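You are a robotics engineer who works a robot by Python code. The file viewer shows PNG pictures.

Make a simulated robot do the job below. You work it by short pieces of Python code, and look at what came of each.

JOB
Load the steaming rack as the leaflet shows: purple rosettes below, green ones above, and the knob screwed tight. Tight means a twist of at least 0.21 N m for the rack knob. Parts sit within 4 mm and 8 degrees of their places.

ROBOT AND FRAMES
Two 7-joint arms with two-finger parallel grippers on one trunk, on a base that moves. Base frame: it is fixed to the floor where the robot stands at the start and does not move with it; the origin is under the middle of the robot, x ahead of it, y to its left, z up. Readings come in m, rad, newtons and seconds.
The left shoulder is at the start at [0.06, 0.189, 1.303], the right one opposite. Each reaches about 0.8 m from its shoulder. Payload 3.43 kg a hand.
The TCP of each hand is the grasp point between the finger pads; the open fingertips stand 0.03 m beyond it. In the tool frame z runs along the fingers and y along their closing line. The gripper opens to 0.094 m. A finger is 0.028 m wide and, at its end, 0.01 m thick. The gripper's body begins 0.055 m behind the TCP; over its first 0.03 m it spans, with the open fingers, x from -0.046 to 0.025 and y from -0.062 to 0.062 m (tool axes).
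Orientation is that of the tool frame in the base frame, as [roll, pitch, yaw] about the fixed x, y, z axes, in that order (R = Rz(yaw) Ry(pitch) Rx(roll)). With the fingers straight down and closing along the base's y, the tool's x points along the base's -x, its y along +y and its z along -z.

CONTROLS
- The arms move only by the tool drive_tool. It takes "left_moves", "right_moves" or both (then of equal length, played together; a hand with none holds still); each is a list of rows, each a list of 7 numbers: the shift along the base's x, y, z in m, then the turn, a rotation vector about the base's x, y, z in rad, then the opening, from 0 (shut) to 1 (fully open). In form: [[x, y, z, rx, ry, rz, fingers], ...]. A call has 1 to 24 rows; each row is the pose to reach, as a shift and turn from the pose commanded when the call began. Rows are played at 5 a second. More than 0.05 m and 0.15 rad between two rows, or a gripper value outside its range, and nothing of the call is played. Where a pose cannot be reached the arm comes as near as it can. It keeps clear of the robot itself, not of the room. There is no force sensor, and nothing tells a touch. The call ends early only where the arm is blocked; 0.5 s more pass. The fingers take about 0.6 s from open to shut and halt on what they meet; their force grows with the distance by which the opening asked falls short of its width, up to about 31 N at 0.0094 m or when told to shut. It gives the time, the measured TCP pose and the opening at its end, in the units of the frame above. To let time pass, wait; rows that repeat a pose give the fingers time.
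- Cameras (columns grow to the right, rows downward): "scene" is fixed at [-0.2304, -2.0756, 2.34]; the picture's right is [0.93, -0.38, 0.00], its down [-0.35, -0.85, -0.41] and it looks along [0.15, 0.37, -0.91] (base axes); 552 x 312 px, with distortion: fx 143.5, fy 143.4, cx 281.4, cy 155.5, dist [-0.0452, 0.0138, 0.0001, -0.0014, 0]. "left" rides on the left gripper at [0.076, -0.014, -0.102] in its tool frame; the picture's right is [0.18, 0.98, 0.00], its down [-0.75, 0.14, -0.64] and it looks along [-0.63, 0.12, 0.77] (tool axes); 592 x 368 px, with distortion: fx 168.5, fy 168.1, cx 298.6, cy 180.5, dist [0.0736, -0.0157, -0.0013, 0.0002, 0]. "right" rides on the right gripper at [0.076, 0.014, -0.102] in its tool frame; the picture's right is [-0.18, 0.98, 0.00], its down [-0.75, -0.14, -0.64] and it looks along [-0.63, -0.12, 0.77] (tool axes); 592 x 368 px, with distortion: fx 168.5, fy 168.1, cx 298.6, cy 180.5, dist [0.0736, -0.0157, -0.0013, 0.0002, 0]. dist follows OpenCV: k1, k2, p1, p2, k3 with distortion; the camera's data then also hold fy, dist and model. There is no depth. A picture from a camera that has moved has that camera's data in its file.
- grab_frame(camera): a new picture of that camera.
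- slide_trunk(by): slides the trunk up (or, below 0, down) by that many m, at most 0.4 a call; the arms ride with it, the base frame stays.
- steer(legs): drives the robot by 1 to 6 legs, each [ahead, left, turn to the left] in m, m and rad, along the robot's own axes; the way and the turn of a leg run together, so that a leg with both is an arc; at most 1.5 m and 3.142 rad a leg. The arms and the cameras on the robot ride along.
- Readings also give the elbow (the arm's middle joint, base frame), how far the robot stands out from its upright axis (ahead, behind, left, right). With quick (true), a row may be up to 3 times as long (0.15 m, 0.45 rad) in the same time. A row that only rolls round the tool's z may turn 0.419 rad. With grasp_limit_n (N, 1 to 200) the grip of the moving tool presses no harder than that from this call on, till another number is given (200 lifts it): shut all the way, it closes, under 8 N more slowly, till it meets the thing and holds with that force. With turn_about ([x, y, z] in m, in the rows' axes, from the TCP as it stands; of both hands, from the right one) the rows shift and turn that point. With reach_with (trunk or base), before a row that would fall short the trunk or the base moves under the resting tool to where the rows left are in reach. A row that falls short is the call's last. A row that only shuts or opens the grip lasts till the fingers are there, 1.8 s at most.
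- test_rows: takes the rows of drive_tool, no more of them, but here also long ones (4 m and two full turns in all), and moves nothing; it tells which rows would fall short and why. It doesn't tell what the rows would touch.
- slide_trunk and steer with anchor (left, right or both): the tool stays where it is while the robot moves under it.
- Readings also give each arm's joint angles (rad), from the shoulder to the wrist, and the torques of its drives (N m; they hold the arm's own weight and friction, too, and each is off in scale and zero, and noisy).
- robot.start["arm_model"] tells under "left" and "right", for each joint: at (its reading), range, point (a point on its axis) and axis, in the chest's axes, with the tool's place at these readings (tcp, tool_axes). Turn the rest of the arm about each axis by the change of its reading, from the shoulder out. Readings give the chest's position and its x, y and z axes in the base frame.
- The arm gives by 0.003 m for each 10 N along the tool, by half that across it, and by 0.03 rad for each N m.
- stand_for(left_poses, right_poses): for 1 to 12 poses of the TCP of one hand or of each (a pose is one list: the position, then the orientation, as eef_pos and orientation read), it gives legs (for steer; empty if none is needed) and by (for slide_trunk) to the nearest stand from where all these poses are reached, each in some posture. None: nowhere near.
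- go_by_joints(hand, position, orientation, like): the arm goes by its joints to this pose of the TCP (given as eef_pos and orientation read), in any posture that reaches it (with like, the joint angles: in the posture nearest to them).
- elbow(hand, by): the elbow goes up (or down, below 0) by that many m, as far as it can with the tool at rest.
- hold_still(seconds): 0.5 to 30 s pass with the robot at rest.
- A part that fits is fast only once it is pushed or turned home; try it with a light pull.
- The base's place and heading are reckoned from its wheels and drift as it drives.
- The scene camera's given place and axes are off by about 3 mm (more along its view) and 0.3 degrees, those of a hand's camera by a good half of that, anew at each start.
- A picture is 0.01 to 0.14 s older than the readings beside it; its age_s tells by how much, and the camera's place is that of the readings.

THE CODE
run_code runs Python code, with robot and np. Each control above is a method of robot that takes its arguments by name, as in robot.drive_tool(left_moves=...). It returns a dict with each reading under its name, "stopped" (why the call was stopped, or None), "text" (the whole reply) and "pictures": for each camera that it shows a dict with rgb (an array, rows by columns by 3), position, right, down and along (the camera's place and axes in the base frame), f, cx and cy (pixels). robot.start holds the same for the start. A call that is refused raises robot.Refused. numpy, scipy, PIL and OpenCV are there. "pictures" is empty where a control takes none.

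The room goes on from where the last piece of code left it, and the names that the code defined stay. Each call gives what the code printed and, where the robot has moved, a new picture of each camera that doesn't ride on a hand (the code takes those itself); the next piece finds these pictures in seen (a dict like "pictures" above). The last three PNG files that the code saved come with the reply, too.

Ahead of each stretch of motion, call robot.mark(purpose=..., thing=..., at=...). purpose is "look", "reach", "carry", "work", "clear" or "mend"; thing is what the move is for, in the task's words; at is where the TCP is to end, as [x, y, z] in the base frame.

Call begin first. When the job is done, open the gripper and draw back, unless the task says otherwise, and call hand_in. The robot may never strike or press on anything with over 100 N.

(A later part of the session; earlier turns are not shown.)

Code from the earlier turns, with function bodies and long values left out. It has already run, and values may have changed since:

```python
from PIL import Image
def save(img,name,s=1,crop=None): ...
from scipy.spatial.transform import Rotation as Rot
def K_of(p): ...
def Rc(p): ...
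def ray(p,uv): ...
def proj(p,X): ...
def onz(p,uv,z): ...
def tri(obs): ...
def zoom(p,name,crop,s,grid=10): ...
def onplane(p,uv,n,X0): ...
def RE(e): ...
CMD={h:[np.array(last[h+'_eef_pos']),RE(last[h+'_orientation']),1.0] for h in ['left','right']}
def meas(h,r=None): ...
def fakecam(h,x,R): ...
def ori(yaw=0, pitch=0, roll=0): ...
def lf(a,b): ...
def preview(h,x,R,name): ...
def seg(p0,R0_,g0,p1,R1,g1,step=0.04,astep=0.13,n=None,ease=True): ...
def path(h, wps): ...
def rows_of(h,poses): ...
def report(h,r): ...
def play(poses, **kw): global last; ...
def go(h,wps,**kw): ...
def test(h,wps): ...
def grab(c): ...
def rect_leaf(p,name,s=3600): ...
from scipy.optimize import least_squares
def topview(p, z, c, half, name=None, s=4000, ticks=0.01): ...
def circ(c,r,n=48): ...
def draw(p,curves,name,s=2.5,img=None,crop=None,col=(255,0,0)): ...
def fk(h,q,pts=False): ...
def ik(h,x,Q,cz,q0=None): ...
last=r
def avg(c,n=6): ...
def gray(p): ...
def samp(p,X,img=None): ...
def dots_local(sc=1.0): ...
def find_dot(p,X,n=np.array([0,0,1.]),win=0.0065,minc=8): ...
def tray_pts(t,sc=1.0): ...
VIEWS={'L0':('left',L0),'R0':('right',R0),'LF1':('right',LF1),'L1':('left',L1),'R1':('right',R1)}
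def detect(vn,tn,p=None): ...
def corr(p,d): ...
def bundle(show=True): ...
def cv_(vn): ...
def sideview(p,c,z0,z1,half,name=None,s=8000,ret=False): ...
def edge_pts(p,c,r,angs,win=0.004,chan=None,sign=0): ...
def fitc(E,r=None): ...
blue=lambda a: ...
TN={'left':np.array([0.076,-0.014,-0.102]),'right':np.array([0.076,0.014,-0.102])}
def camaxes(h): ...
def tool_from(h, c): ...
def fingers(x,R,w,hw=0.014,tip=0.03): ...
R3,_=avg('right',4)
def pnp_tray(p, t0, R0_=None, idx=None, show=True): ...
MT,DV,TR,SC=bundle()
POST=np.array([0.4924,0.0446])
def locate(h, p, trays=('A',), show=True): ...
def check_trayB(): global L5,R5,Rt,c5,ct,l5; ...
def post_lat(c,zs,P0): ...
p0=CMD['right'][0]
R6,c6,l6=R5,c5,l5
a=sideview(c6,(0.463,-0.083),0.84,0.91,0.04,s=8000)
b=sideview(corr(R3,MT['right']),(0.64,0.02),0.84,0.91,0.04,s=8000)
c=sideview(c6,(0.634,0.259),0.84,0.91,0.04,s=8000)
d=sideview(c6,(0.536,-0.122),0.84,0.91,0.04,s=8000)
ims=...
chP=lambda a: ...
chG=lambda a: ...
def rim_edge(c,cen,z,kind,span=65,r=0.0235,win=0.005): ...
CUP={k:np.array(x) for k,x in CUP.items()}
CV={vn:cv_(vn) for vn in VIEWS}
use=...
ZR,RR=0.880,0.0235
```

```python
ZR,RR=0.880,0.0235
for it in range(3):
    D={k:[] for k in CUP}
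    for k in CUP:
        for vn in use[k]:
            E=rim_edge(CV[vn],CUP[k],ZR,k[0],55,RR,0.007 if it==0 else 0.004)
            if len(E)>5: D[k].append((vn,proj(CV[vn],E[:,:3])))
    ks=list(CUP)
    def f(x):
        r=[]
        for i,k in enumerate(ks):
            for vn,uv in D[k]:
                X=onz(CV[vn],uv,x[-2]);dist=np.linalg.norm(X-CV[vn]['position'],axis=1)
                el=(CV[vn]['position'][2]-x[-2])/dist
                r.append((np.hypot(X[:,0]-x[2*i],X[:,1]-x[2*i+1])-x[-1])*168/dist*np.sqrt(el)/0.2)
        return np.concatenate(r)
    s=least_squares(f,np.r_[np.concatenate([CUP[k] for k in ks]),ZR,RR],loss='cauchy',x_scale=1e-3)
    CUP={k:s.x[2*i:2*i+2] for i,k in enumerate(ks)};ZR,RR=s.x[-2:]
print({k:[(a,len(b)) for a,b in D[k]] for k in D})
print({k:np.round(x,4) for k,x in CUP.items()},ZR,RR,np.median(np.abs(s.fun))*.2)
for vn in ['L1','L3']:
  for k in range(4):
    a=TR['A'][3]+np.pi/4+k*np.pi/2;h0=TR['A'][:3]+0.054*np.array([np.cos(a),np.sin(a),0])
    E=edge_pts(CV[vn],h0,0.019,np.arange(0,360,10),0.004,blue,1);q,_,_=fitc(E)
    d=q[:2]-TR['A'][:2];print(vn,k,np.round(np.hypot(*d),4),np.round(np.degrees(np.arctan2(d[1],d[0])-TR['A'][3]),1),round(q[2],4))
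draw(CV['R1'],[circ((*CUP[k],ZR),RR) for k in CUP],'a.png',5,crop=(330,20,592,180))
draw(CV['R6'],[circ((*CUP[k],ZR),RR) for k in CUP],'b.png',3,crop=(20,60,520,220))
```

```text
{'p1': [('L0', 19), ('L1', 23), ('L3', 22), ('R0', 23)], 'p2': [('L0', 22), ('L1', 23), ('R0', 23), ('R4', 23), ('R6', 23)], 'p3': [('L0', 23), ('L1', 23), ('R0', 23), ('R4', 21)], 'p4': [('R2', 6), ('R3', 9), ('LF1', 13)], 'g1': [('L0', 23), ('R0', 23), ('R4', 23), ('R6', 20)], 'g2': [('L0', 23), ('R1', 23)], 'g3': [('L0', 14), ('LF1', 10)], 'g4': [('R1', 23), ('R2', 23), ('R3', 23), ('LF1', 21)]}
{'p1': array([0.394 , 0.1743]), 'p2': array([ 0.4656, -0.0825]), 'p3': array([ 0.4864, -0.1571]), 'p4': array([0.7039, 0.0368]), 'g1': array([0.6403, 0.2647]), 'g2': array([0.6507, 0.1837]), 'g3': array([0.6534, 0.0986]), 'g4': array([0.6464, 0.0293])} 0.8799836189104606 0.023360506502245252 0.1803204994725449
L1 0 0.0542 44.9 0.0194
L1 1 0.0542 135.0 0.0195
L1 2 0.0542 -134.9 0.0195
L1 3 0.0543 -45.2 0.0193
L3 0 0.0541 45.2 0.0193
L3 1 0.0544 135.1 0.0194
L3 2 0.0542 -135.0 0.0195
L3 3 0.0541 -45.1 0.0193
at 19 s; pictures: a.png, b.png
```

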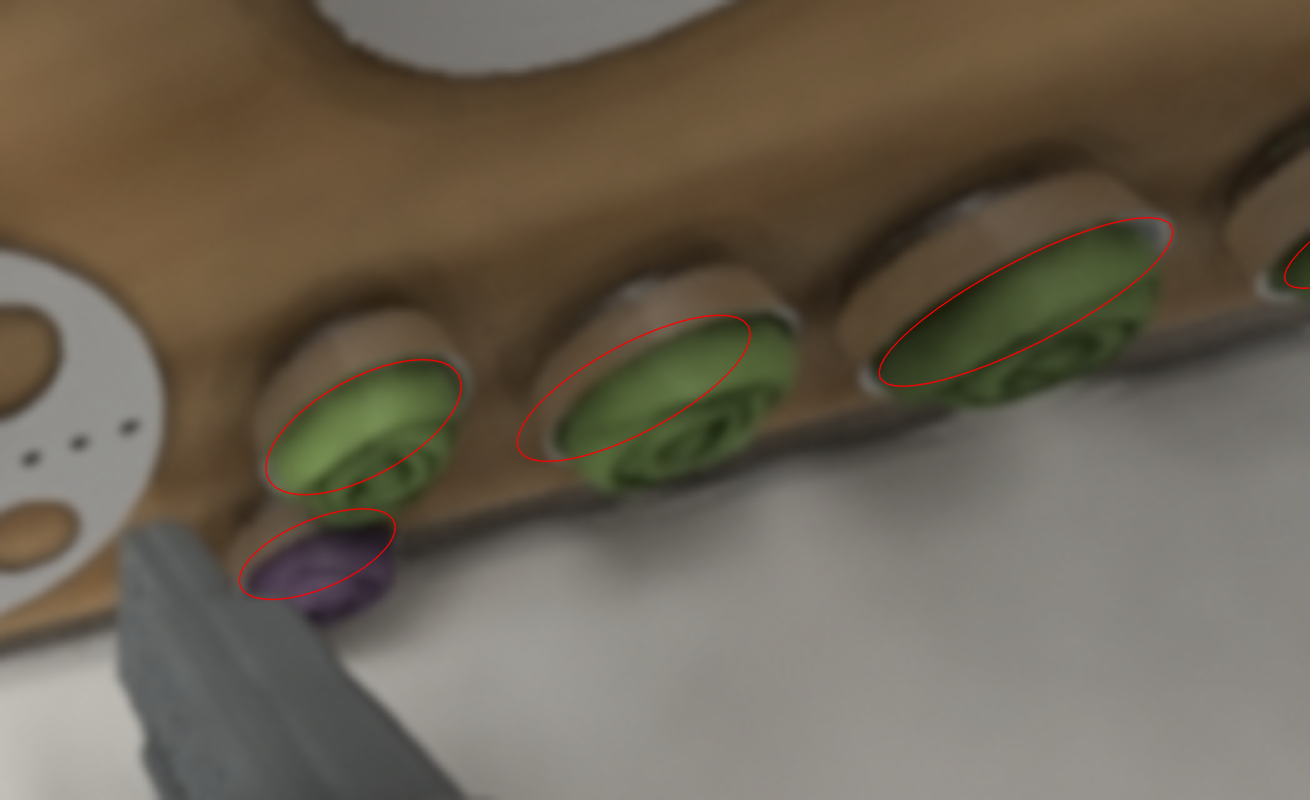

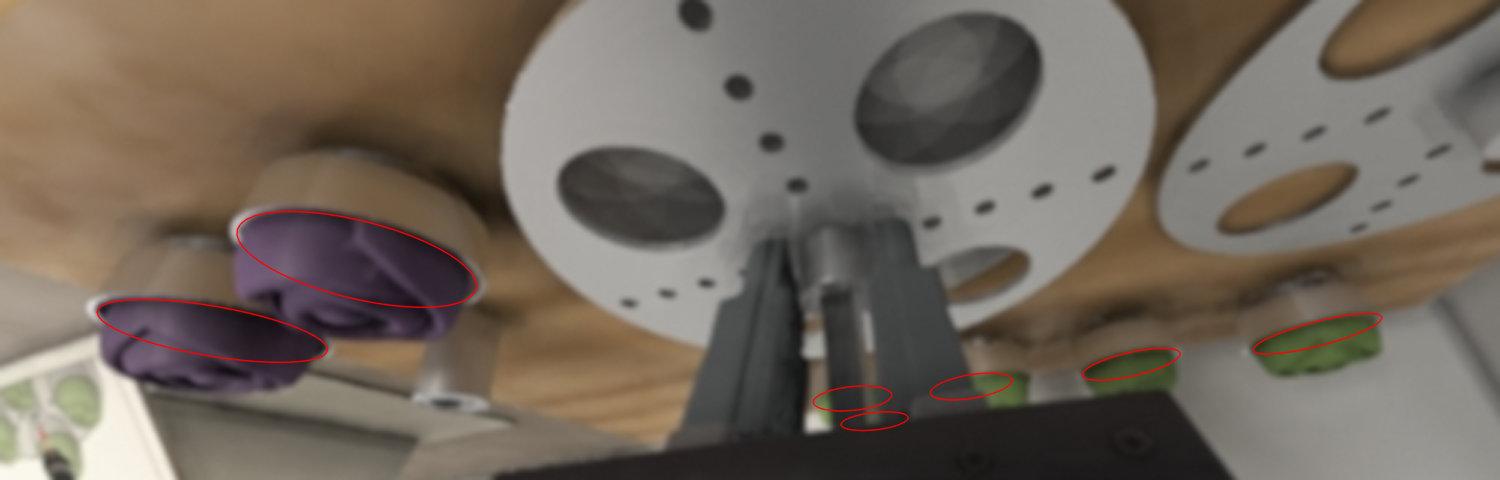

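```python
def fit_cup(c,cen,kind,z=None,span=60,wins=(0.007,0.004,0.003),show=True,r=None):
    z=ZR if z is None else z;cen=np.array(cen[:2],float);r=r or RR
    for w in wins:
        E=rim_edge(c,cen,z,kind,span,r,w)
        if len(E)<5: print('few',len(E));continue
        s=least_squares(lambda q:(np.hypot(E[:,0]-q[0],E[:,1]-q[1])-r)*1000,cen,loss='cauchy',f_scale=0.4,x_scale=1e-3);cen=s.x
    if show: print('cup',np.round(cen,4),'n',len(E),'med',round(np.median(np.abs(s.fun)),2))
    return cen
CUP['g3']=fit_cup(CV['R1'],(0.655,0.108),'g');fit_cup(CV['R2'],(0.655,0.108),'g')
fit_cup(CV['LF1'],(0.711,0.040),'p');fit_cup(CV['R2'],(0.711,0.040),'p');CUP['p4']=fit_cup(CV['R3'],(0.711,0.040),'p')
def testw(h,wps):
    ps=[];p,R,g=CMD[h]
    for w in wps:
        p=np.array(w.get('p',p),float);R=w.get('R',R);g=w.get('g',g);ps.append((p,R,g))
    print(robot.test_rows(**{h+'_moves':rows_of(h,ps)})['text'])
p0=CMD['right'][0]
ret=[dict(p=p0+[-0.025,0,0.05])]
print('p2 first');testw('right',ret+[dict(p=[0.445,-0.02,1.0],R=ori(20,15)),dict(p=[0.466,-0.083,0.96],R=ori(54,0)),dict(p=[0.466,-0.083,0.893]),dict(p=[0.466,-0.083,0.95]),dict(p=[0.46,0.0,0.95]),dict(p=[0.46,0.0,0.915])])
for yaw in [0,10,20]:
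  print('p4 first',yaw);testw('right',ret+[dict(p=[0.47,0.02,1.02]),dict(p=[0.60,0.0,1.02],R=ori(yaw,30)),dict(p=[0.68,0.035,0.95]),dict(p=[0.696,0.037,0.891]),dict(p=[0.69,0.035,0.96]),dict(p=[0.55,-0.05,0.96],R=ori(40,30)),dict(p=[0.45,-0.012,0.95],R=ori(54,30)),dict(p=[0.45,-0.012,0.91])])
for yaw in [-20,-10,0]:
  print('left p4',yaw);testw('left',[dict(p=[0.55,0.15,1.04],R=ori(yaw,20)),dict(p=[0.68,0.043,0.95],R=ori(yaw,30)),dict(p=[0.696,0.043,0.891]),dict(p=[0.69,0.043,0.96]),dict(p=[0.52,0.14,0.96],R=ori(-30,30)),dict(p=[0.436,0.086,0.95],R=ori(-36,30)),dict(p=[0.436,0.086,0.91]),dict(p=[0.41,0.11,0.97]),dict(p=[0.394,0.174,0.96],R=ori(54,0)),dict(p=[0.394,0.174,0.893])])
```

```text
cup [0.6563 0.1094] n 25 med 0.25
cup [0.6548 0.1091] n 14 med 0.29
cup [0.7133 0.0421] n 19 med 0.57
cup [0.713  0.0414] n 21 med 0.32
cup [0.7094 0.0405] n 21 med 0.31
p2 first
right hand would fall short: row 2, 3, 4, 5, 6, 7 (row 2: joint 5 at its end (1 is at the shoulder); short by 0.004 m and 0.017 rad; another posture of the arm reaches the last pose; with reach_with the robot looks for a place from which the rows are in reach)
p4 first 0
right hand would fall short: row 7, 8, 9 (row 7: joint 5 at its end (1 is at the shoulder); short by 0.108 m and 0.471 rad; another posture of the arm reaches the last pose; with reach_with the robot looks for a place from which the rows are in reach)
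p4 first 10
right hand would fall short: row 4, 5, 6, 7, 8, 9 (row 4: joint 5 at its end (1 is at the shoulder); short by 0.01 m and 0.0 rad; another posture of the arm reaches the last pose; with reach_with the robot looks for a place from which the rows are in reach)
p4 first 20
right hand would fall short: row 3, 4, 5, 6, 7, 8, 9 (row 3: joint 5 at its end (1 is at the shoulder); short by 0.019 m and 0.052 rad; another posture of the arm reaches the last pose; with reach_with the robot looks for a place from which the rows are in reach)
left p4 -20
left hand would fall short: row 6, 7, 8, 9, 10 (row 6: the arm would meet the other arm; short by 0.039 m and 0.035 rad; another posture of the arm reaches the last pose; with reach_with the robot looks for a place from which the rows are in reach)
left p4 -10
left hand would fall short: row 6, 7, 8, 9, 10 (row 6: the arm would meet the other arm; short by 0.039 m and 0.035 rad; another posture of the arm reaches the last pose; with reach_with the robot looks for a place from which the rows are in reach)
left p4 0
left hand would fall short: row 3, 6, 7, 8, 9, 10 (row 3: the arm would meet the other arm; short by 0.006 m and 0.0 rad; another posture of the arm reaches the last pose; with reach_with the robot looks for a place from which the rows are in reach)
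at 19 s; pictures: scene
```

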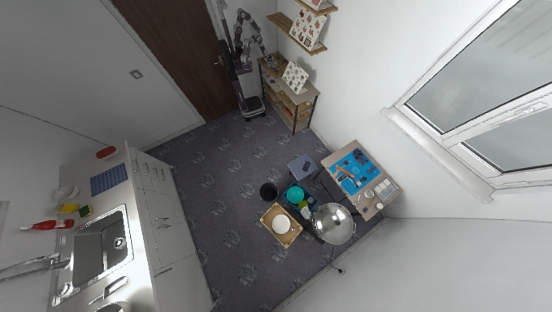

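```python
p0=CMD['right'][0]
robot.mark(purpose='clear',thing='tray',at=(p0+[-0.05,-0.005,0.09]).tolist())
go('right',[dict(p=p0+[0,0,0.005],g=0.2,n=1),dict(p=p0+[0,0,0.006],g=0.5,n=1),dict(p=p0+[-0.003,0,0.012],g=0.6,n=1),dict(p=p0+[-0.05,-0.005,0.09],g=0.72,n=3)])
q0=np.array(last['right_joint angles']);cz=last['chest position'][2];print(q0,cz)
q1,e,a=ik('right',[0.4656,-0.0825,0.965],ori(54,0),cz,[-0.25,0.6,0.4,1.6,0,0.5,-0.69]);print(q1,e,a)
for t in np.linspace(0,1,9):
    x,Q=fk('right',q0+(q1-q0)*t);x=x+[0.0017,0.0002,cz];print(np.round(x,3),np.round(x+Q.apply([0,0,0.03]),3),np.round(x+Q.apply(TN['right']),3))
L7,_=avg('left',4);l7=locate('left',L7)
c,Rt=pnp_tray(l7,[*POST,0.8805,np.radians(9.1)])
save(L7['rgb'],'a.png',2.5)
```

```text
right t 20.7 at [0.426  0.0394 1.    ] err mm [-2.  -3.  -0.6] rot err deg [ 0.08 -0.13 -0.05] w 0.0679 stopped None
[-0.705  0.288  0.74   1.648  1.801 -0.319 -1.169] 1.2022
[-2.57063596e-01  6.40018776e-01  3.88070548e-01  1.56562469e+00
 -1.98324945e-05  5.49184930e-01 -6.85397340e-01] 3.615823752664399e-05 6.810328738569003e-05
[0.425 0.039 1.001] [0.439 0.039 0.975] [0.31  0.053 1.055]
[0.446 0.05  1.003] [0.461 0.053 0.977] [0.329 0.046 1.055]
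[0.46  0.056 1.002] [0.474 0.062 0.976] [0.346 0.034 1.054]
[0.468 0.055 0.999] [0.48  0.063 0.972] [0.359 0.018 1.054]
[0.471 0.046 0.993] [0.481 0.054 0.966] [ 0.37  -0.004  1.053]
[0.47  0.028 0.985] [0.478 0.036 0.957] [ 0.38  -0.031  1.054]
[0.468 0.    0.977] [0.473 0.006 0.948] [ 0.389 -0.062  1.056]
[ 0.466 -0.037  0.969] [ 0.469 -0.033  0.94 ] [ 0.399 -0.097  1.06 ]
[ 0.466 -0.083  0.965] [ 0.466 -0.082  0.935] [ 0.41  -0.136  1.067]
left n 16 rms 0.082 d [ 0.03 -0.58 -0.32  0.99  0.95  0.19]
dots [6, 8, 9, 10, 11] rms 0.083 c [0.4844 0.0509 0.8916] rpy [-0.03  6.76  4.43]
at 21 s; pictures: scene, a.png
```

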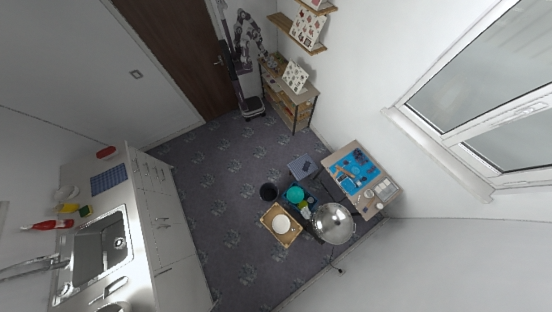

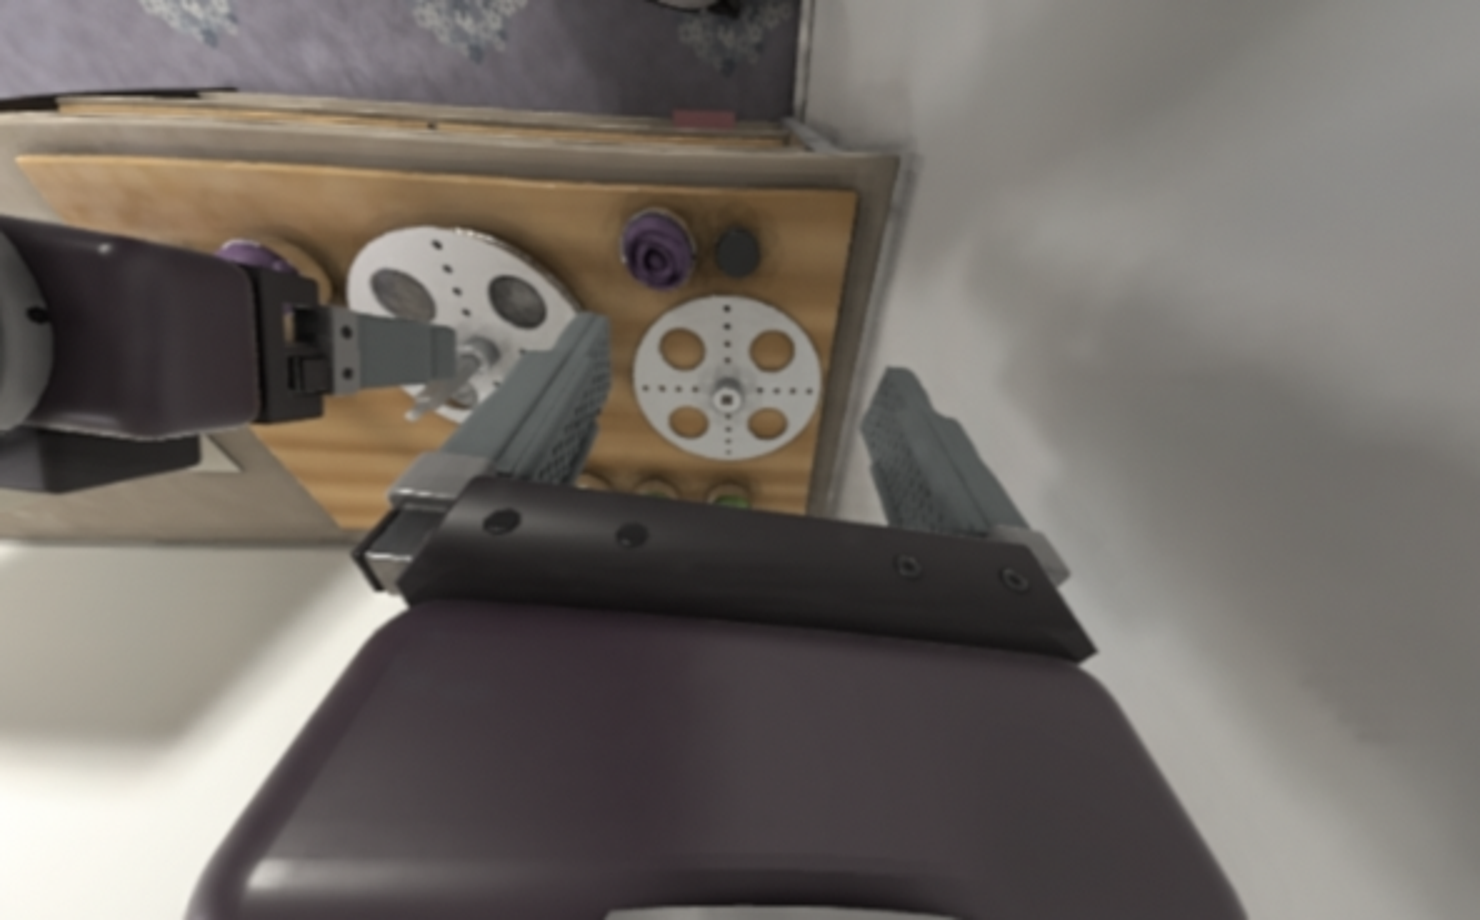

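```python
def clear_post(h,qa,qb,cz,w=0.068):
    best=1;zmin=9
    for t in np.linspace(0,1,30):
        x,Q=fk(h,qa+(qb-qa)*t);x=x+[0.0017,0.0002,cz]
        pts=x+Q.apply([[a,b,c] for a in(-.014,.014) for b in (-w/2-.012,-w/2,w/2,w/2+.012) for c in (0.03,0,-.03)]+[[a,b,-0.055] for a in(-.046,0,.025) for b in(-.062,0,.062)])
        d=np.hypot(np.hypot(pts[:,0]-POST[0],pts[:,1]-POST[1]),np.maximum(pts[:,2]-0.97,0));best=min(best,d.min());zmin=min(zmin,pts[:,2].min())
    return round(best,3),round(zmin,3)
for st in [None,[0.42,-0.03,1.005],[0.42,-0.06,1.005]]:
    qa=q0 if st is None else ik('right',st,ori(0,28),cz,q0)[0]
    for en in [[0.4656,-0.0825,0.98],[0.44,-0.10,1.0]]:
        qb=ik('right',en,ori(54,0),cz,[-0.25,0.6,0.4,1.6,0,0.5,-0.69])[0]
        print(st,en,np.round(qa,2),clear_post('right',qa,qb,cz))
```

```text
None [0.4656, -0.0825, 0.98] [-0.7   0.29  0.74  1.65  1.8  -0.32 -1.17] (np.float64(0.018), np.float64(0.949))
None [0.44, -0.1, 1.0] [-0.7   0.29  0.74  1.65  1.8  -0.32 -1.17] (np.float64(0.026), np.float64(0.967))
[0.42, -0.03, 1.005] [0.4656, -0.0825, 0.98] [-0.54  0.06  0.95  1.69  1.61 -0.25 -1.12] (np.float64(0.033), np.float64(0.95))
[0.42, -0.03, 1.005] [0.44, -0.1, 1.0] [-0.54  0.06  0.95  1.69  1.61 -0.25 -1.12] (np.float64(0.042), np.float64(0.968))
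[0.42, -0.06, 1.005] [0.4656, -0.0825, 0.98] [-0.46 -0.04  1.05  1.69  1.55 -0.21 -1.14] (np.float64(0.038), np.float64(0.95))
[0.42, -0.06, 1.005] [0.44, -0.1, 1.0] [-0.46 -0.04  1.05  1.69  1.55 -0.21 -1.14] (np.float64(0.051), np.float64(0.969))
at 21 s; pictures: none, as the robot has not moved
```

```python
robot.mark(purpose='reach',thing='purple rosette',at=[0.4656,-0.0825,0.894])
go('right',[dict(p=[0.42,-0.06,1.005],g=0.72)])
def byj(h,p,R,like):
    global last
    r=robot.go_by_joints(hand=h,position=list(map(float,p)),orientation=R.as_euler('xyz').tolist(),like=list(map(float,like)));last=r
    CMD[h][0]=np.array(p,float);CMD[h][1]=R;report(h,r);print(r[h+'_joint angles'])
qb=ik('right',[0.462,-0.087,0.98],ori(54,0),cz,[-0.25,0.6,0.4,1.6,0,0.5,-0.69])[0]
byj('right',[0.462,-0.087,0.98],ori(54,0),qb)
R8,_=avg('right',4);save(R8['rgb'],'a.png',2.5)
L8,_=avg('left',4);save(L8['rgb'],'b.png',2.5)
```

```text
right t 22.0 at [ 0.4181 -0.0624  1.005 ] err mm [-1.9 -2.4  0. ] rot err deg [ 0.18 -0.13  0.01] w 0.0679 stopped None
right t 24.1 at [ 0.4619 -0.0864  0.9798] err mm [-0.1  0.6 -0.2] rot err deg [-0.01  0.19  0.18] w 0.0679 stopped None
[-0.246, 0.567, 0.431, 1.573, 0.002, 0.572, -0.698]
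at 24 s; pictures: scene, a.png, b.png
```

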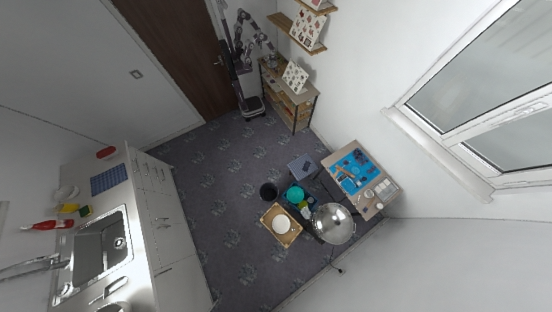

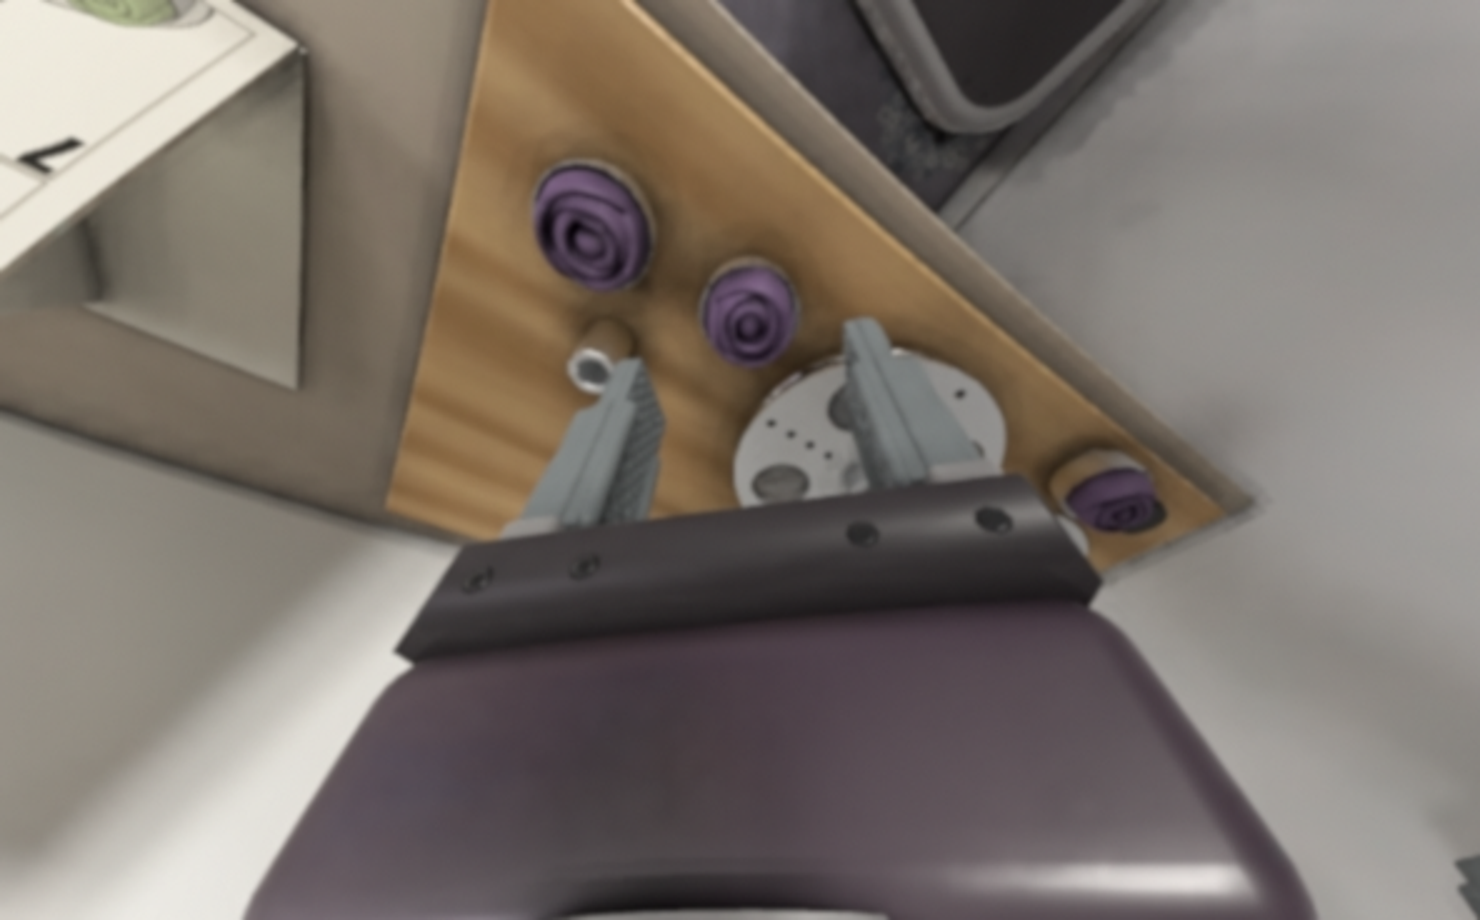

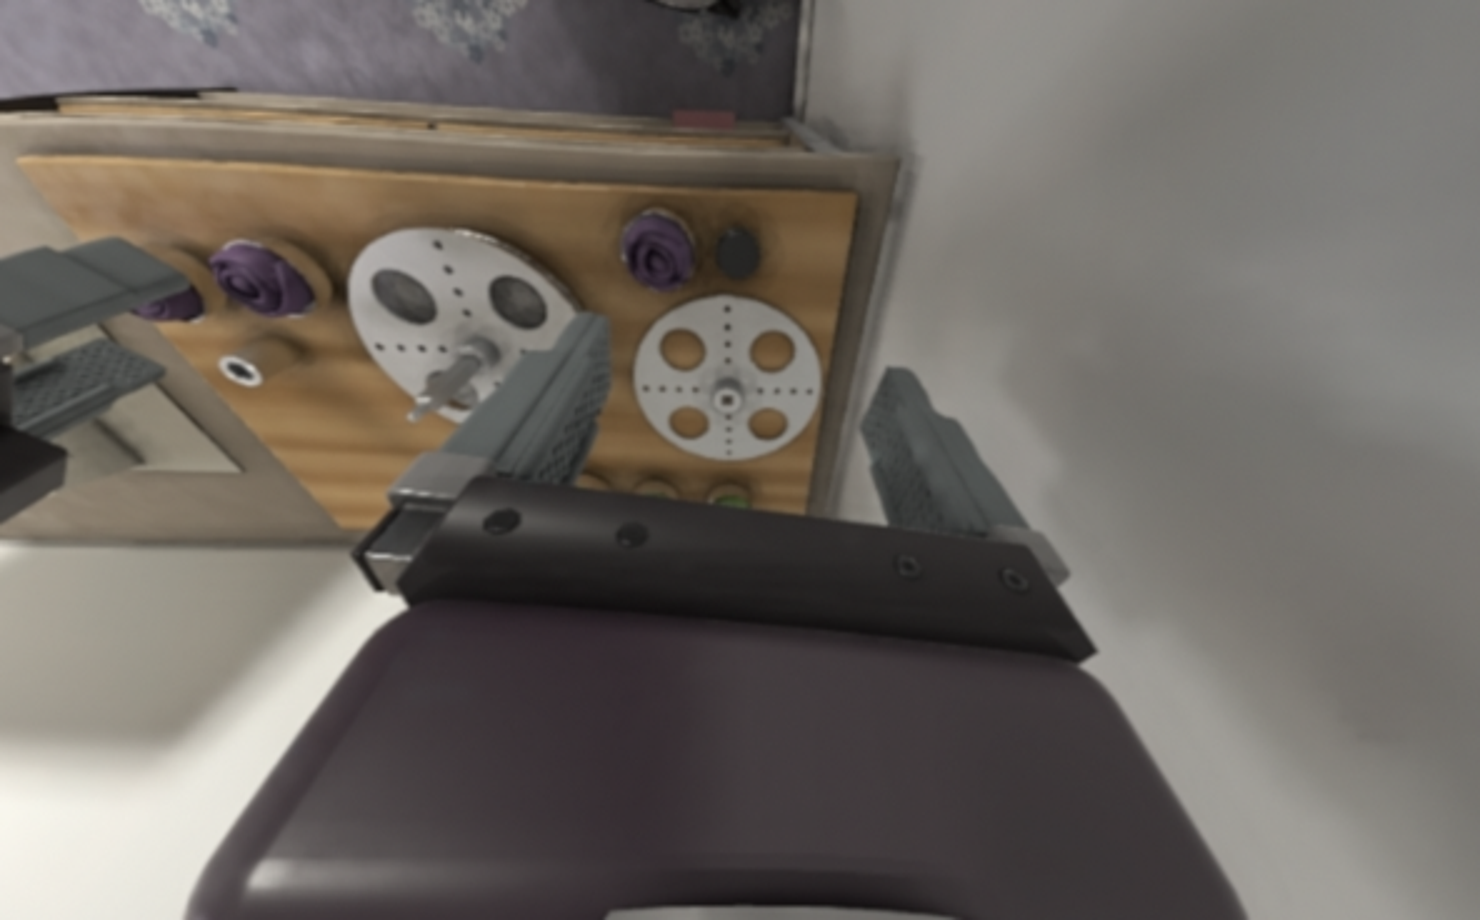

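```python
def fit_tray(cams,t0,fixz=True):
    o=[]
    for c in cams:
        k=[(i,find_dot(c,X)) for i,X in enumerate(tray_pts(t0,SC))];k=[a for a in k if a[1] is not None]
        if k:o.append((c,[a[0] for a in k],np.array([a[1] for a in k])))
    f=lambda t:np.r_[np.concatenate([(np.atleast_2d(proj(c,tray_pts(t,SC)[ii]))-U).ravel() for c,ii,U in o])/0.1,(t[2]-t0[2])/(1e-5 if fixz else 1)]
    s=least_squares(f,t0,loss='soft_l1',f_scale=2,x_scale=1e-3)
    print('tray',np.round(s.x[:3],4),round(np.degrees(s.x[3]),2),[ii for c,ii,U in o],'rms',round(np.sqrt(np.mean(s.fun**2))*.1,3));return s.x
l8=locate('left',L8);c8=corr(R8,MT['right'])
t0=np.array([*POST,0.8805,np.radians(9.1)])
fit_tray([l8],t0);fit_tray([c8],t0);TR['C']=fit_tray([l8,c8],t0,False)
fit_cup(c8,CUP['p2'],'p');fit_cup(c8,CUP['p3'],'p');fit_cup(l8,CUP['p2'],'p')
x,R=tool_from('right',c8);print(x,(x-CMD['right'][0])*1000)
```

```text
left n 16 rms 0.058 d [-0.99  0.2   0.77  0.07 -0.09 -1.53]
tray [0.4913 0.0453 0.8805] 9.0 [[8, 9, 10, 11, 12, 13, 14, 15]] rms 0.075
tray [0.4917 0.0458 0.8805] 9.13 [[11, 12, 13, 14, 15]] rms 0.05
tray [0.4914 0.0454 0.8809] 9.06 [[8, 9, 10, 11, 12, 13, 14, 15], [11, 12, 13, 14, 15]] rms 0.12
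cup [ 0.4655 -0.0812] n 24 med 0.15
cup [ 0.4864 -0.1555] n 25 med 0.08
cup [ 0.4662 -0.0824] n 24 med 0.36
[ 0.46144923 -0.08669296  0.9816814 ] [-0.55076801  0.30704296  1.68140093]
at 24 s; pictures: none, as the robot has not moved
```

```python
TR['C'][2]=0.8807
def hole(t,k):
    a=TR[t][3]+np.pi/4+k*np.pi/2;return TR[t][:3]+0.0542*np.array([np.cos(a),np.sin(a),0])
FL,NL,NR,FR=0,1,2,3
GC=0.475
def cam(h,n=3,trays=None,show=True):
    p,_=avg(h,n)
    return locate(h,p,trays,show) if trays else corr(p,MT[h])
def pick_cup(h,k,c,cen=None,tipz=0.8655):
    # c: corrected picture from the present pose
    x,R=tool_from(h,c);cen=CUP[k] if cen is None else cen
    zt=CMD[h][1].apply([0,0,1])
    tip=np.array([cen[0],cen[1],tipz]);tgt=tip-0.03*zt
    p1=CMD[h][0]+tgt-x
    d=np.linalg.norm(p1-CMD[h][0])
    w=[dict(p=p1-0.04*zt,step=0.035)] if d>0.055 else []
    go(h,w+[dict(p=p1-0.008*zt,step=0.02),dict(p=p1,n=1),dict(g=GC,n=1)])
    c=cam(h);cc=fit_cup(c,cen,k[0],span=50,wins=(0.004,0.003))
    x,R=tool_from(h,c)
    held=R.inv().apply(np.array([*cc,ZR])-x);print('held (tool, mm)',np.round(held*1000,1))
    draw(c,[circ((*cc,ZR),RR)],'a.png',4,crop=(150,40,450,230))
    return held
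HC=pick_cup('right','p2',c8,np.array([0.4655,-0.0814]))
```

```text
right t 26.1 at [ 0.466  -0.0828  0.8922] err mm [-0.1 -1.1 -1.6] rot err deg [-0.02  0.27 -0.05] w 0.0487 stopped None
cup [ 0.4657 -0.0821] n 21 med 0.21
held (tool, mm) [ 1.7 -0.1 13.8]
at 26 s; pictures: scene, a.png
```

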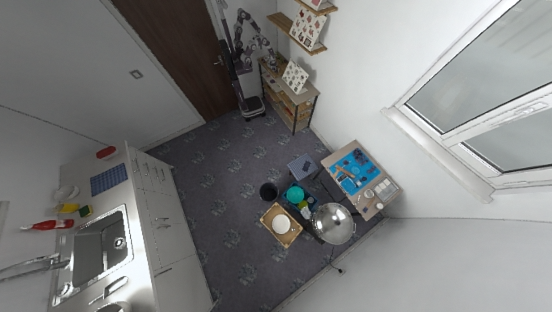

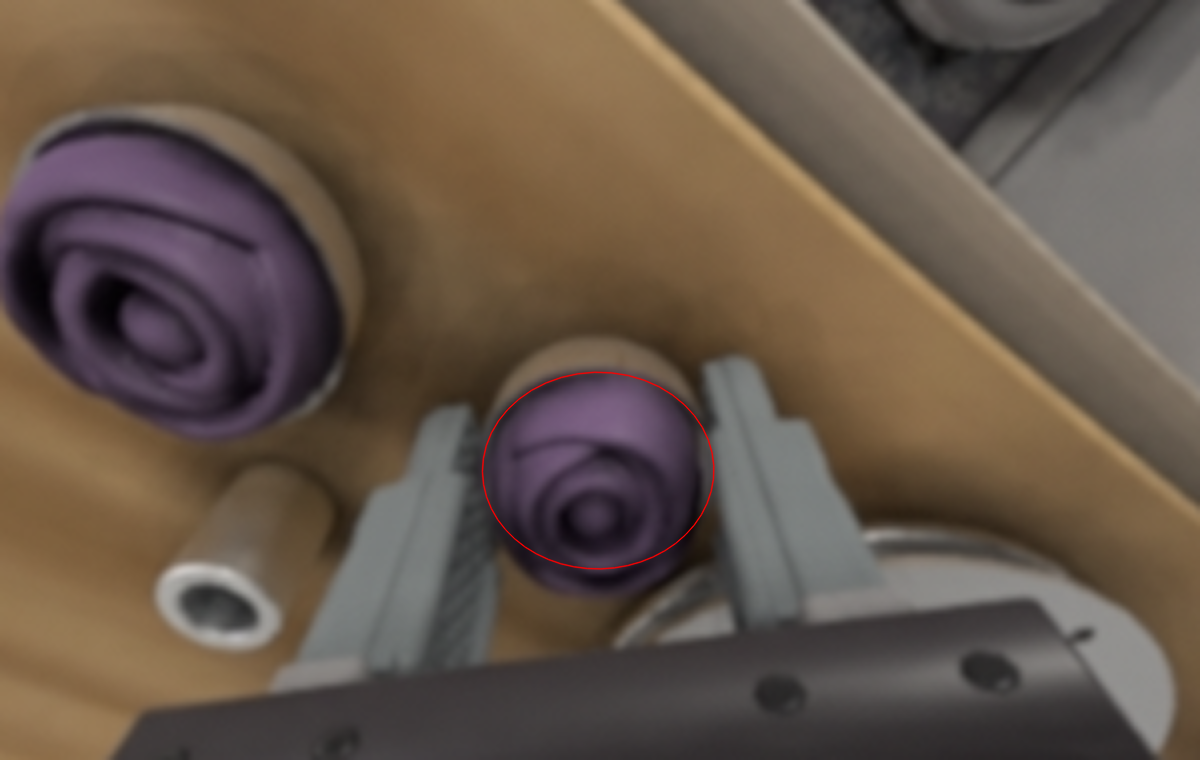

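```python
def smooth(h,pts,R1=None,g1=None,step=0.04,rot_span=(0,1)):
    # flowing path through the corner points pts (rounded), ending exactly on the last
    p0,R0_,g0=CMD[h];R1=R0_ if R1 is None else R1;g1=g0 if g1 is None else g1
    Pn=[np.array(p0)]+[np.array(p,float) for p in pts]
    for _ in range(3):
        Q=[Pn[0]]
        for i in range(len(Pn)-1):
            a,b=Pn[i],Pn[i+1];L=np.linalg.norm(b-a);f=min(0.25,0.02/max(L,1e-6))
            if i>0:Q.append(a+(b-a)*f)
            if i<len(Pn)-2:Q.append(b-(b-a)*f)
        Pn=Q+[Pn[-1]]
    Pn=np.array(Pn);s=np.r_[0,np.cumsum(np.linalg.norm(np.diff(Pn,axis=0),axis=1))];L=s[-1]
    rv=(R1*R0_.inv()).as_rotvec();ang=np.linalg.norm(rv)
    for n in range(2,80):
        t=np.arange(0,n+1)/n;e=0.55*t+0.45*(3*t*t-2*t**3)
        er=np.clip((e-rot_span[0])/(rot_span[1]-rot_span[0]),0,1)
        if np.diff(e).max()*L<=step and np.diff(er).max()*ang<=0.14:break
    return [(np.array([np.interp(a*L,s,Pn[:,k]) for k in range(3)]),Rot.from_rotvec(rv*b)*R0_,g0+(g1-g0)*b) for a,b in zip(e[1:],er[1:])]
def tposes(h,ps):
    if len(ps)>24: ps=[ps[int(round(i))] for i in np.linspace(0,len(ps)-1,24)]
    t=robot.test_rows(**{h+'_moves':rows_of(h,ps)})['text'];ok=t.startswith('every')
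    if not ok: print(t)
    return ok
def run(h,ps,**kw):
    if not tposes(h,ps): raise RuntimeError('not in reach')
    return play({h:ps},**kw)
def seat_pose(h,held,t,k,R):
    rim=hole(t,k)+[0,0,ZR-0.862]
    return rim-R.apply(held)
def check_hover(h,held,t,k,trays):
    c=cam(h,trays=trays);x,R=tool_from(h,c)
    rim=x+R.apply(held);H=hole(t,k)
    cc=fit_cup(c,rim,'p' if t=='C' else 'g',z=rim[2],span=50,wins=(0.003,0.003))
    print('rim',np.round(rim,4),'hole',np.round(H,4),'off mm',np.round((rim-H)[:2]*1000,1),'refit off',np.round((cc-H[:2])*1000,1),'above seat',round((rim[2]-H[2]-(ZR-0.862))*1000,1))
    draw(c,[circ(rim,RR),circ(H,0.0194),circ(TR[t][:3],0.084)],'a.png',4,crop=(130,20,470,230))
    return H+[0,0,ZR-0.862]-rim
R54=CMD['right'][1]
sp=seat_pose('right',HC,'C',NR,R54);print(sp)
robot.mark(purpose='carry',thing='purple rosette',at=sp.tolist())
p0=CMD['right'][0]
run('right',smooth('right',[p0+[0,0,0.055],sp+[0,0,0.035],sp+[0,0,0.015]]))
dd=check_hover('right',HC,'C',NR,('C',))
L9,_=avg('left',3);zoom(L9,'b.png',(60,60,260,200),7)
```

```text
[0.46047428 0.00302716 0.91243589]
right t 27.5 at [0.4609 0.0023 0.9265] err mm [ 0.4 -0.7 -0.9] rot err deg [-0.02  0.27 -0.05] w 0.0487 stopped None
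right n 5 rms 0.332 d [ 0.6   1.15  0.6   0.39  0.96 -0.05]
cup [0.4604 0.0017] n 21 med 0.17
rim [0.4603 0.0015 0.9144] hole [0.4595 0.0016 0.8807] off mm [ 0.8 -0. ] refit off [0.9 0.1] above seat 15.7
at 27 s; pictures: scene, a.png, b.png
```

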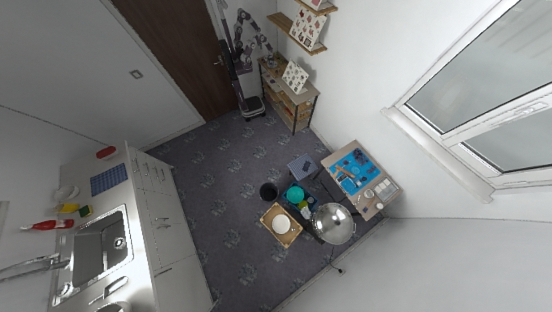

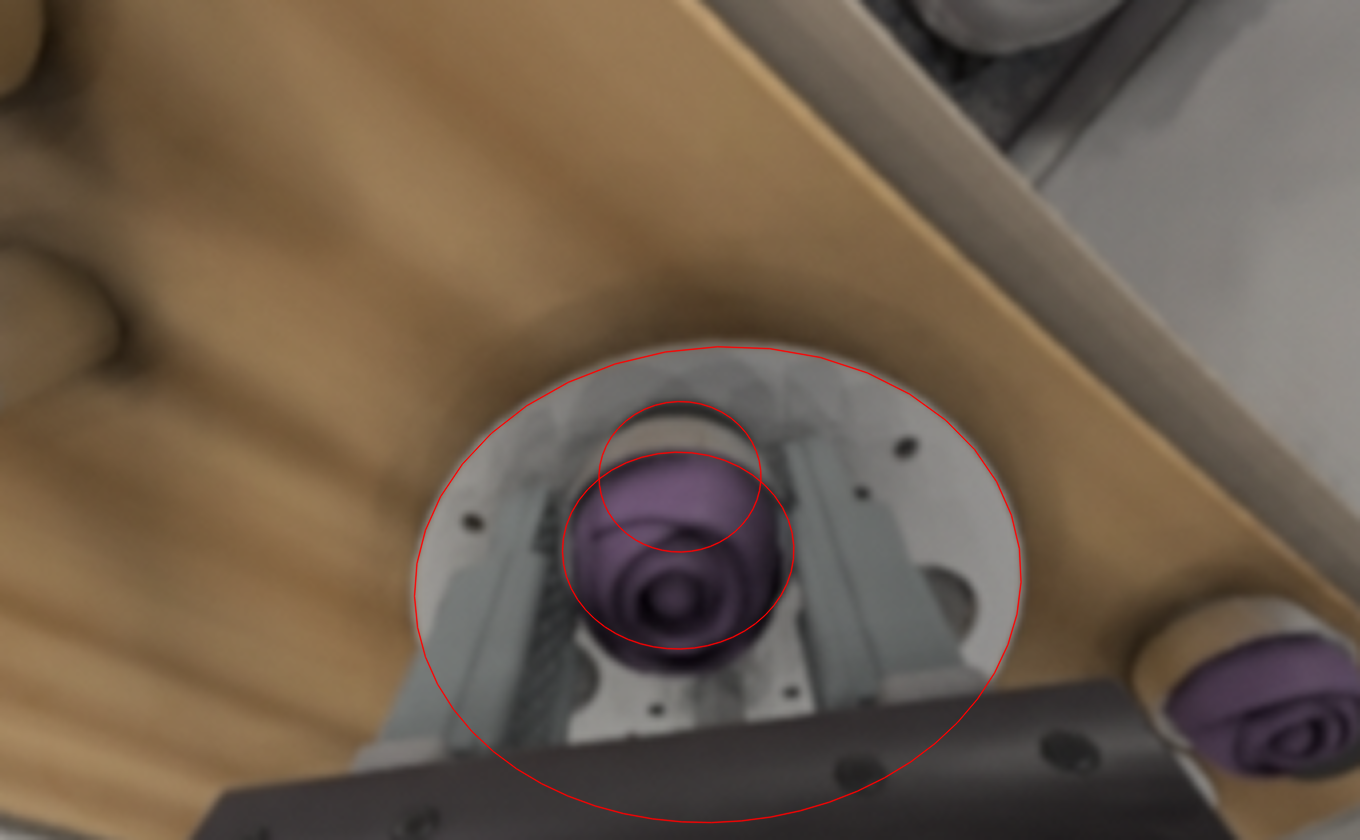

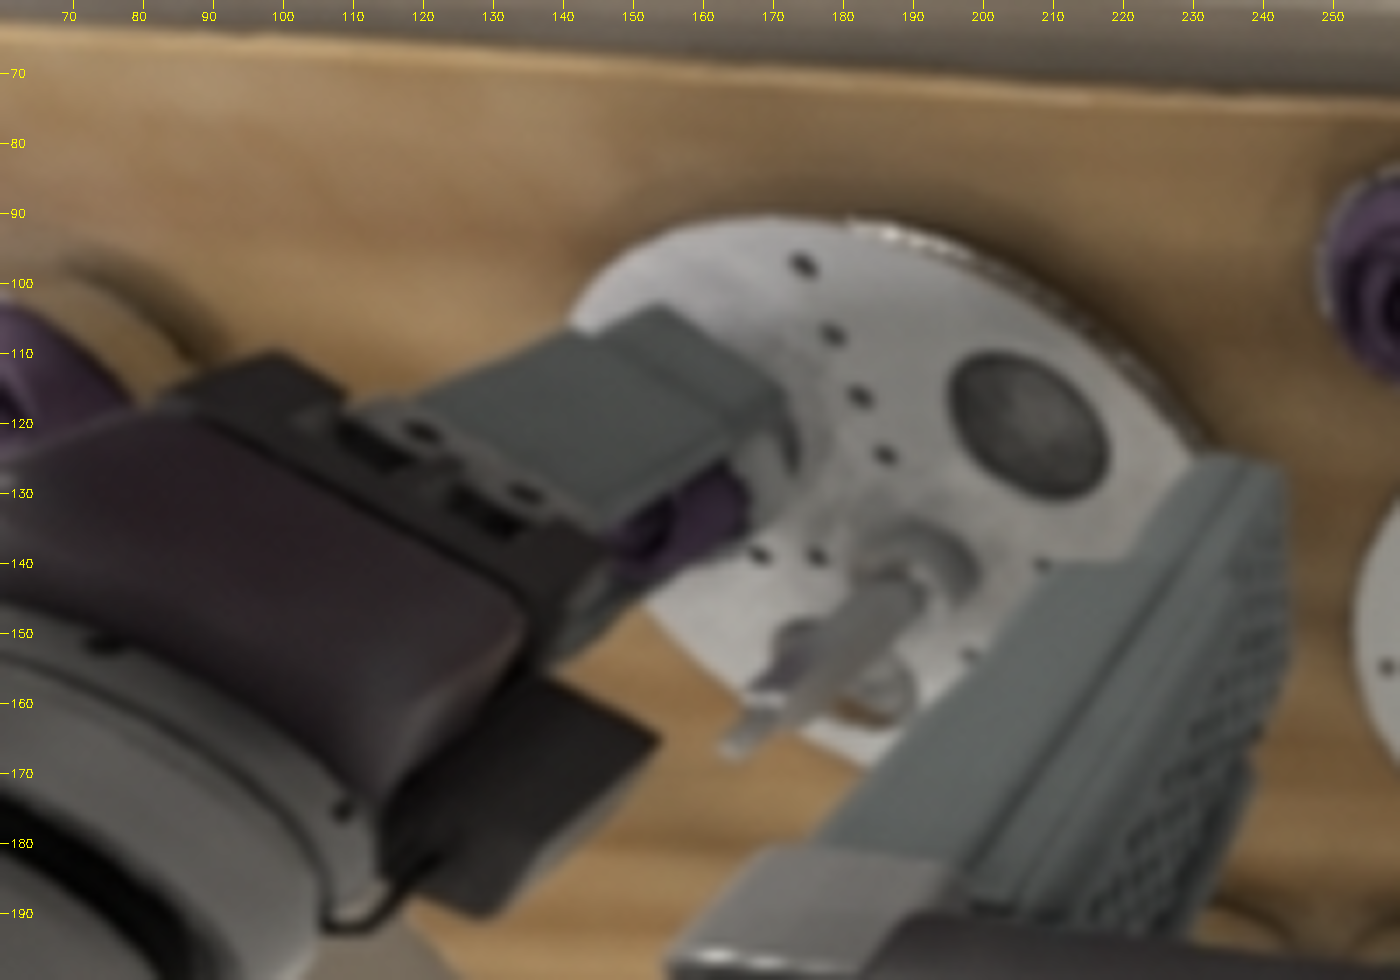

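```python
def lower(h,dd,extra=0.0005):
    p0=CMD[h][0]
    go(h,[dict(p=p0+[dd[0],dd[1],dd[2]*0.3],n=1),dict(p=p0+dd-[0,0,extra],n=2)])
    print(last[h+'_joint torques'])
print(last['right_joint torques'])
lower('right',dd)
dd=check_hover('right',HC,'C',NR,('C',))
```

```text
[0.61, -11.96, -9.04, -2.28, 0.05, -0.04, -0.01]
right t 28.4 at [0.4589 0.0027 0.9109] err mm [-0.8 -0.4 -0.3] rot err deg [-0.05  0.22 -0.05] w 0.0487 stopped None
[-0.18, -11.91, -8.82, -2.15, 0.06, -0.05, 0.04]
right n 2 rms 0.024 d [ 0.53  1.14 -1.71 -0.51  0.32 -0.02]
cup [0.4585 0.0018] n 21 med 0.13
rim [0.4583 0.0016 0.9001] hole [0.4595 0.0016 0.8807] off mm [-1.3  0.1] refit off [-1.1  0.2] above seat 1.4
at 28 s; pictures: scene, a.png
```

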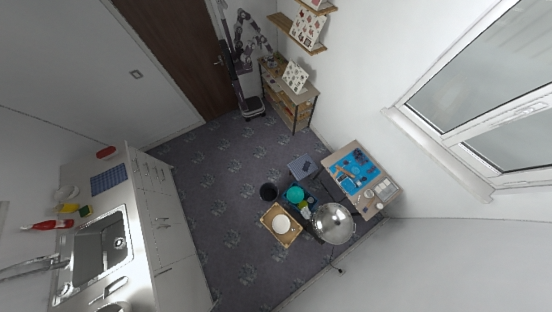

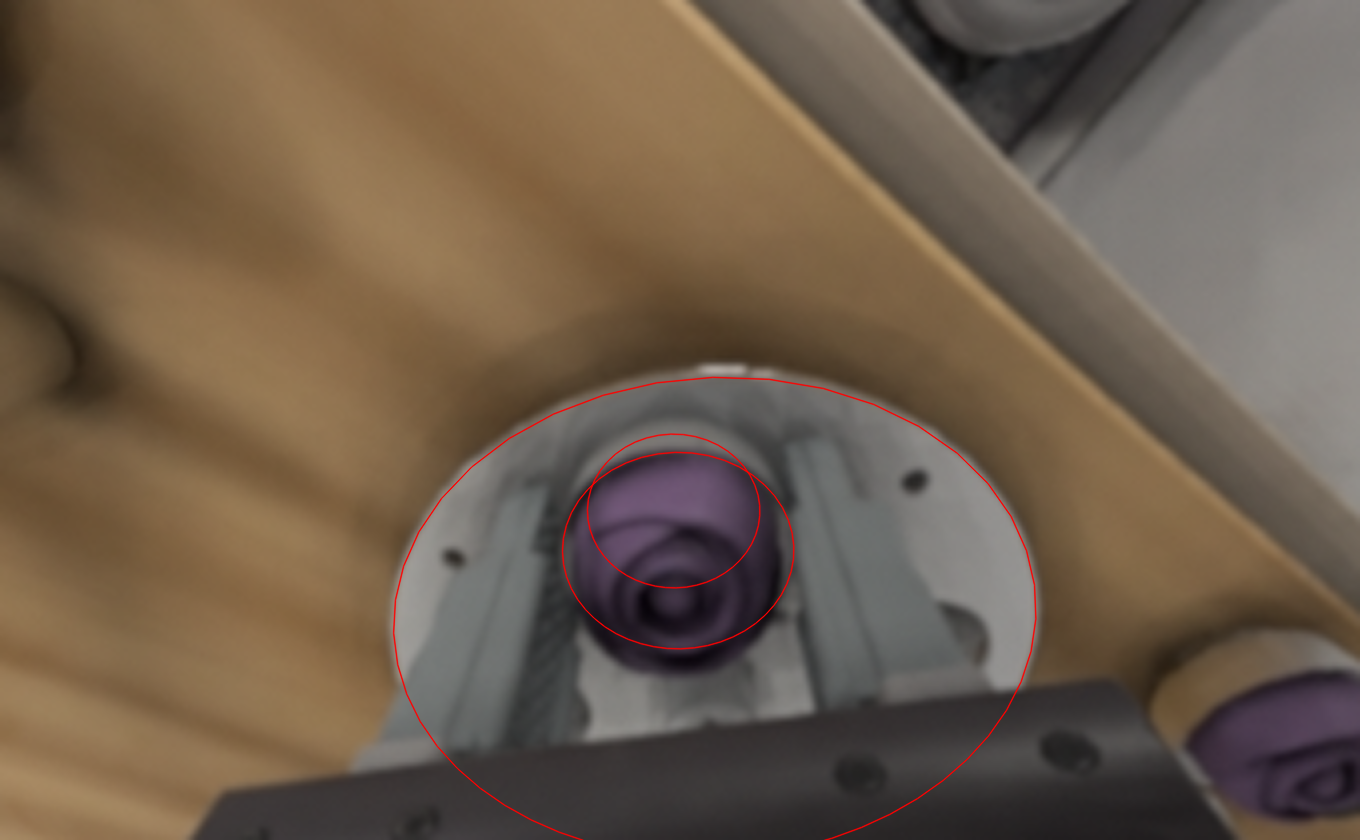

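```python
def release(h,g=0.68,dz=-0.001):
    p,R,g0=CMD[h]
    robot.mark(purpose='clear',thing=THING,at=(p+[0,0,0.05]).tolist())
    return go(h,[dict(p=p+[0,0,dz],g=g,n=1)])
THING='purple rosette'
release('right')
p0=CMD['right'][0]
robot.mark(purpose='reach',thing='purple rosette',at=[*CUP['p3'],0.8955])
run('right',smooth('right',[p0+[0,0,0.065],[0.482,-0.14,0.975],[0.486,-0.156,0.955]],ori(-10,0),0.72,rot_span=(0.25,0.95)))
c=cam('right',trays=('C',));CUP['p3']=fit_cup(c,CUP['p3'],'p');save(c['rgb'],'a.png',2.5)
l=cam('left',trays=('A',));fit_tray([l],TR['C'])
H=hole('C',NR);cc=fit_cup(l,H,'p',z=0.8987);print((cc-H[:2])*1000)
draw(l,[circ((*H[:2],0.8987),RR),circ((*H[:2],0.8807),0.025)],'b.png',8,crop=(110,70,260,190))
```

```text
right t 29.0 at [0.46   0.0021 0.9105] err mm [ 0.3 -1.   0.3] rot err deg [-0.05  0.22 -0.05] w 0.0637 stopped None
right t 32.4 at [ 0.4873 -0.1588  0.9545] err mm [ 1.3 -2.8 -0.5] rot err deg [-0.1  -0.04  0.05] w 0.0667 stopped None
right n 8 rms 0.077 d [-0.03  0.73 -1.77  1.02 -5.44  5.24]
cup [ 0.4844 -0.1565] n 25 med 0.14
left n 16 rms 0.052 d [-0.93  0.19  0.72  0.06 -0.09 -1.93]
tray [0.4911 0.0458 0.8807] 9.39 [[8, 9, 10, 11, 12, 13, 14, 15]] rms 0.092
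cup [0.4588 0.0021] n 25 med 0.3
[-0.71275112  0.56391952]
at 32 s; pictures: scene, a.png, b.png
```

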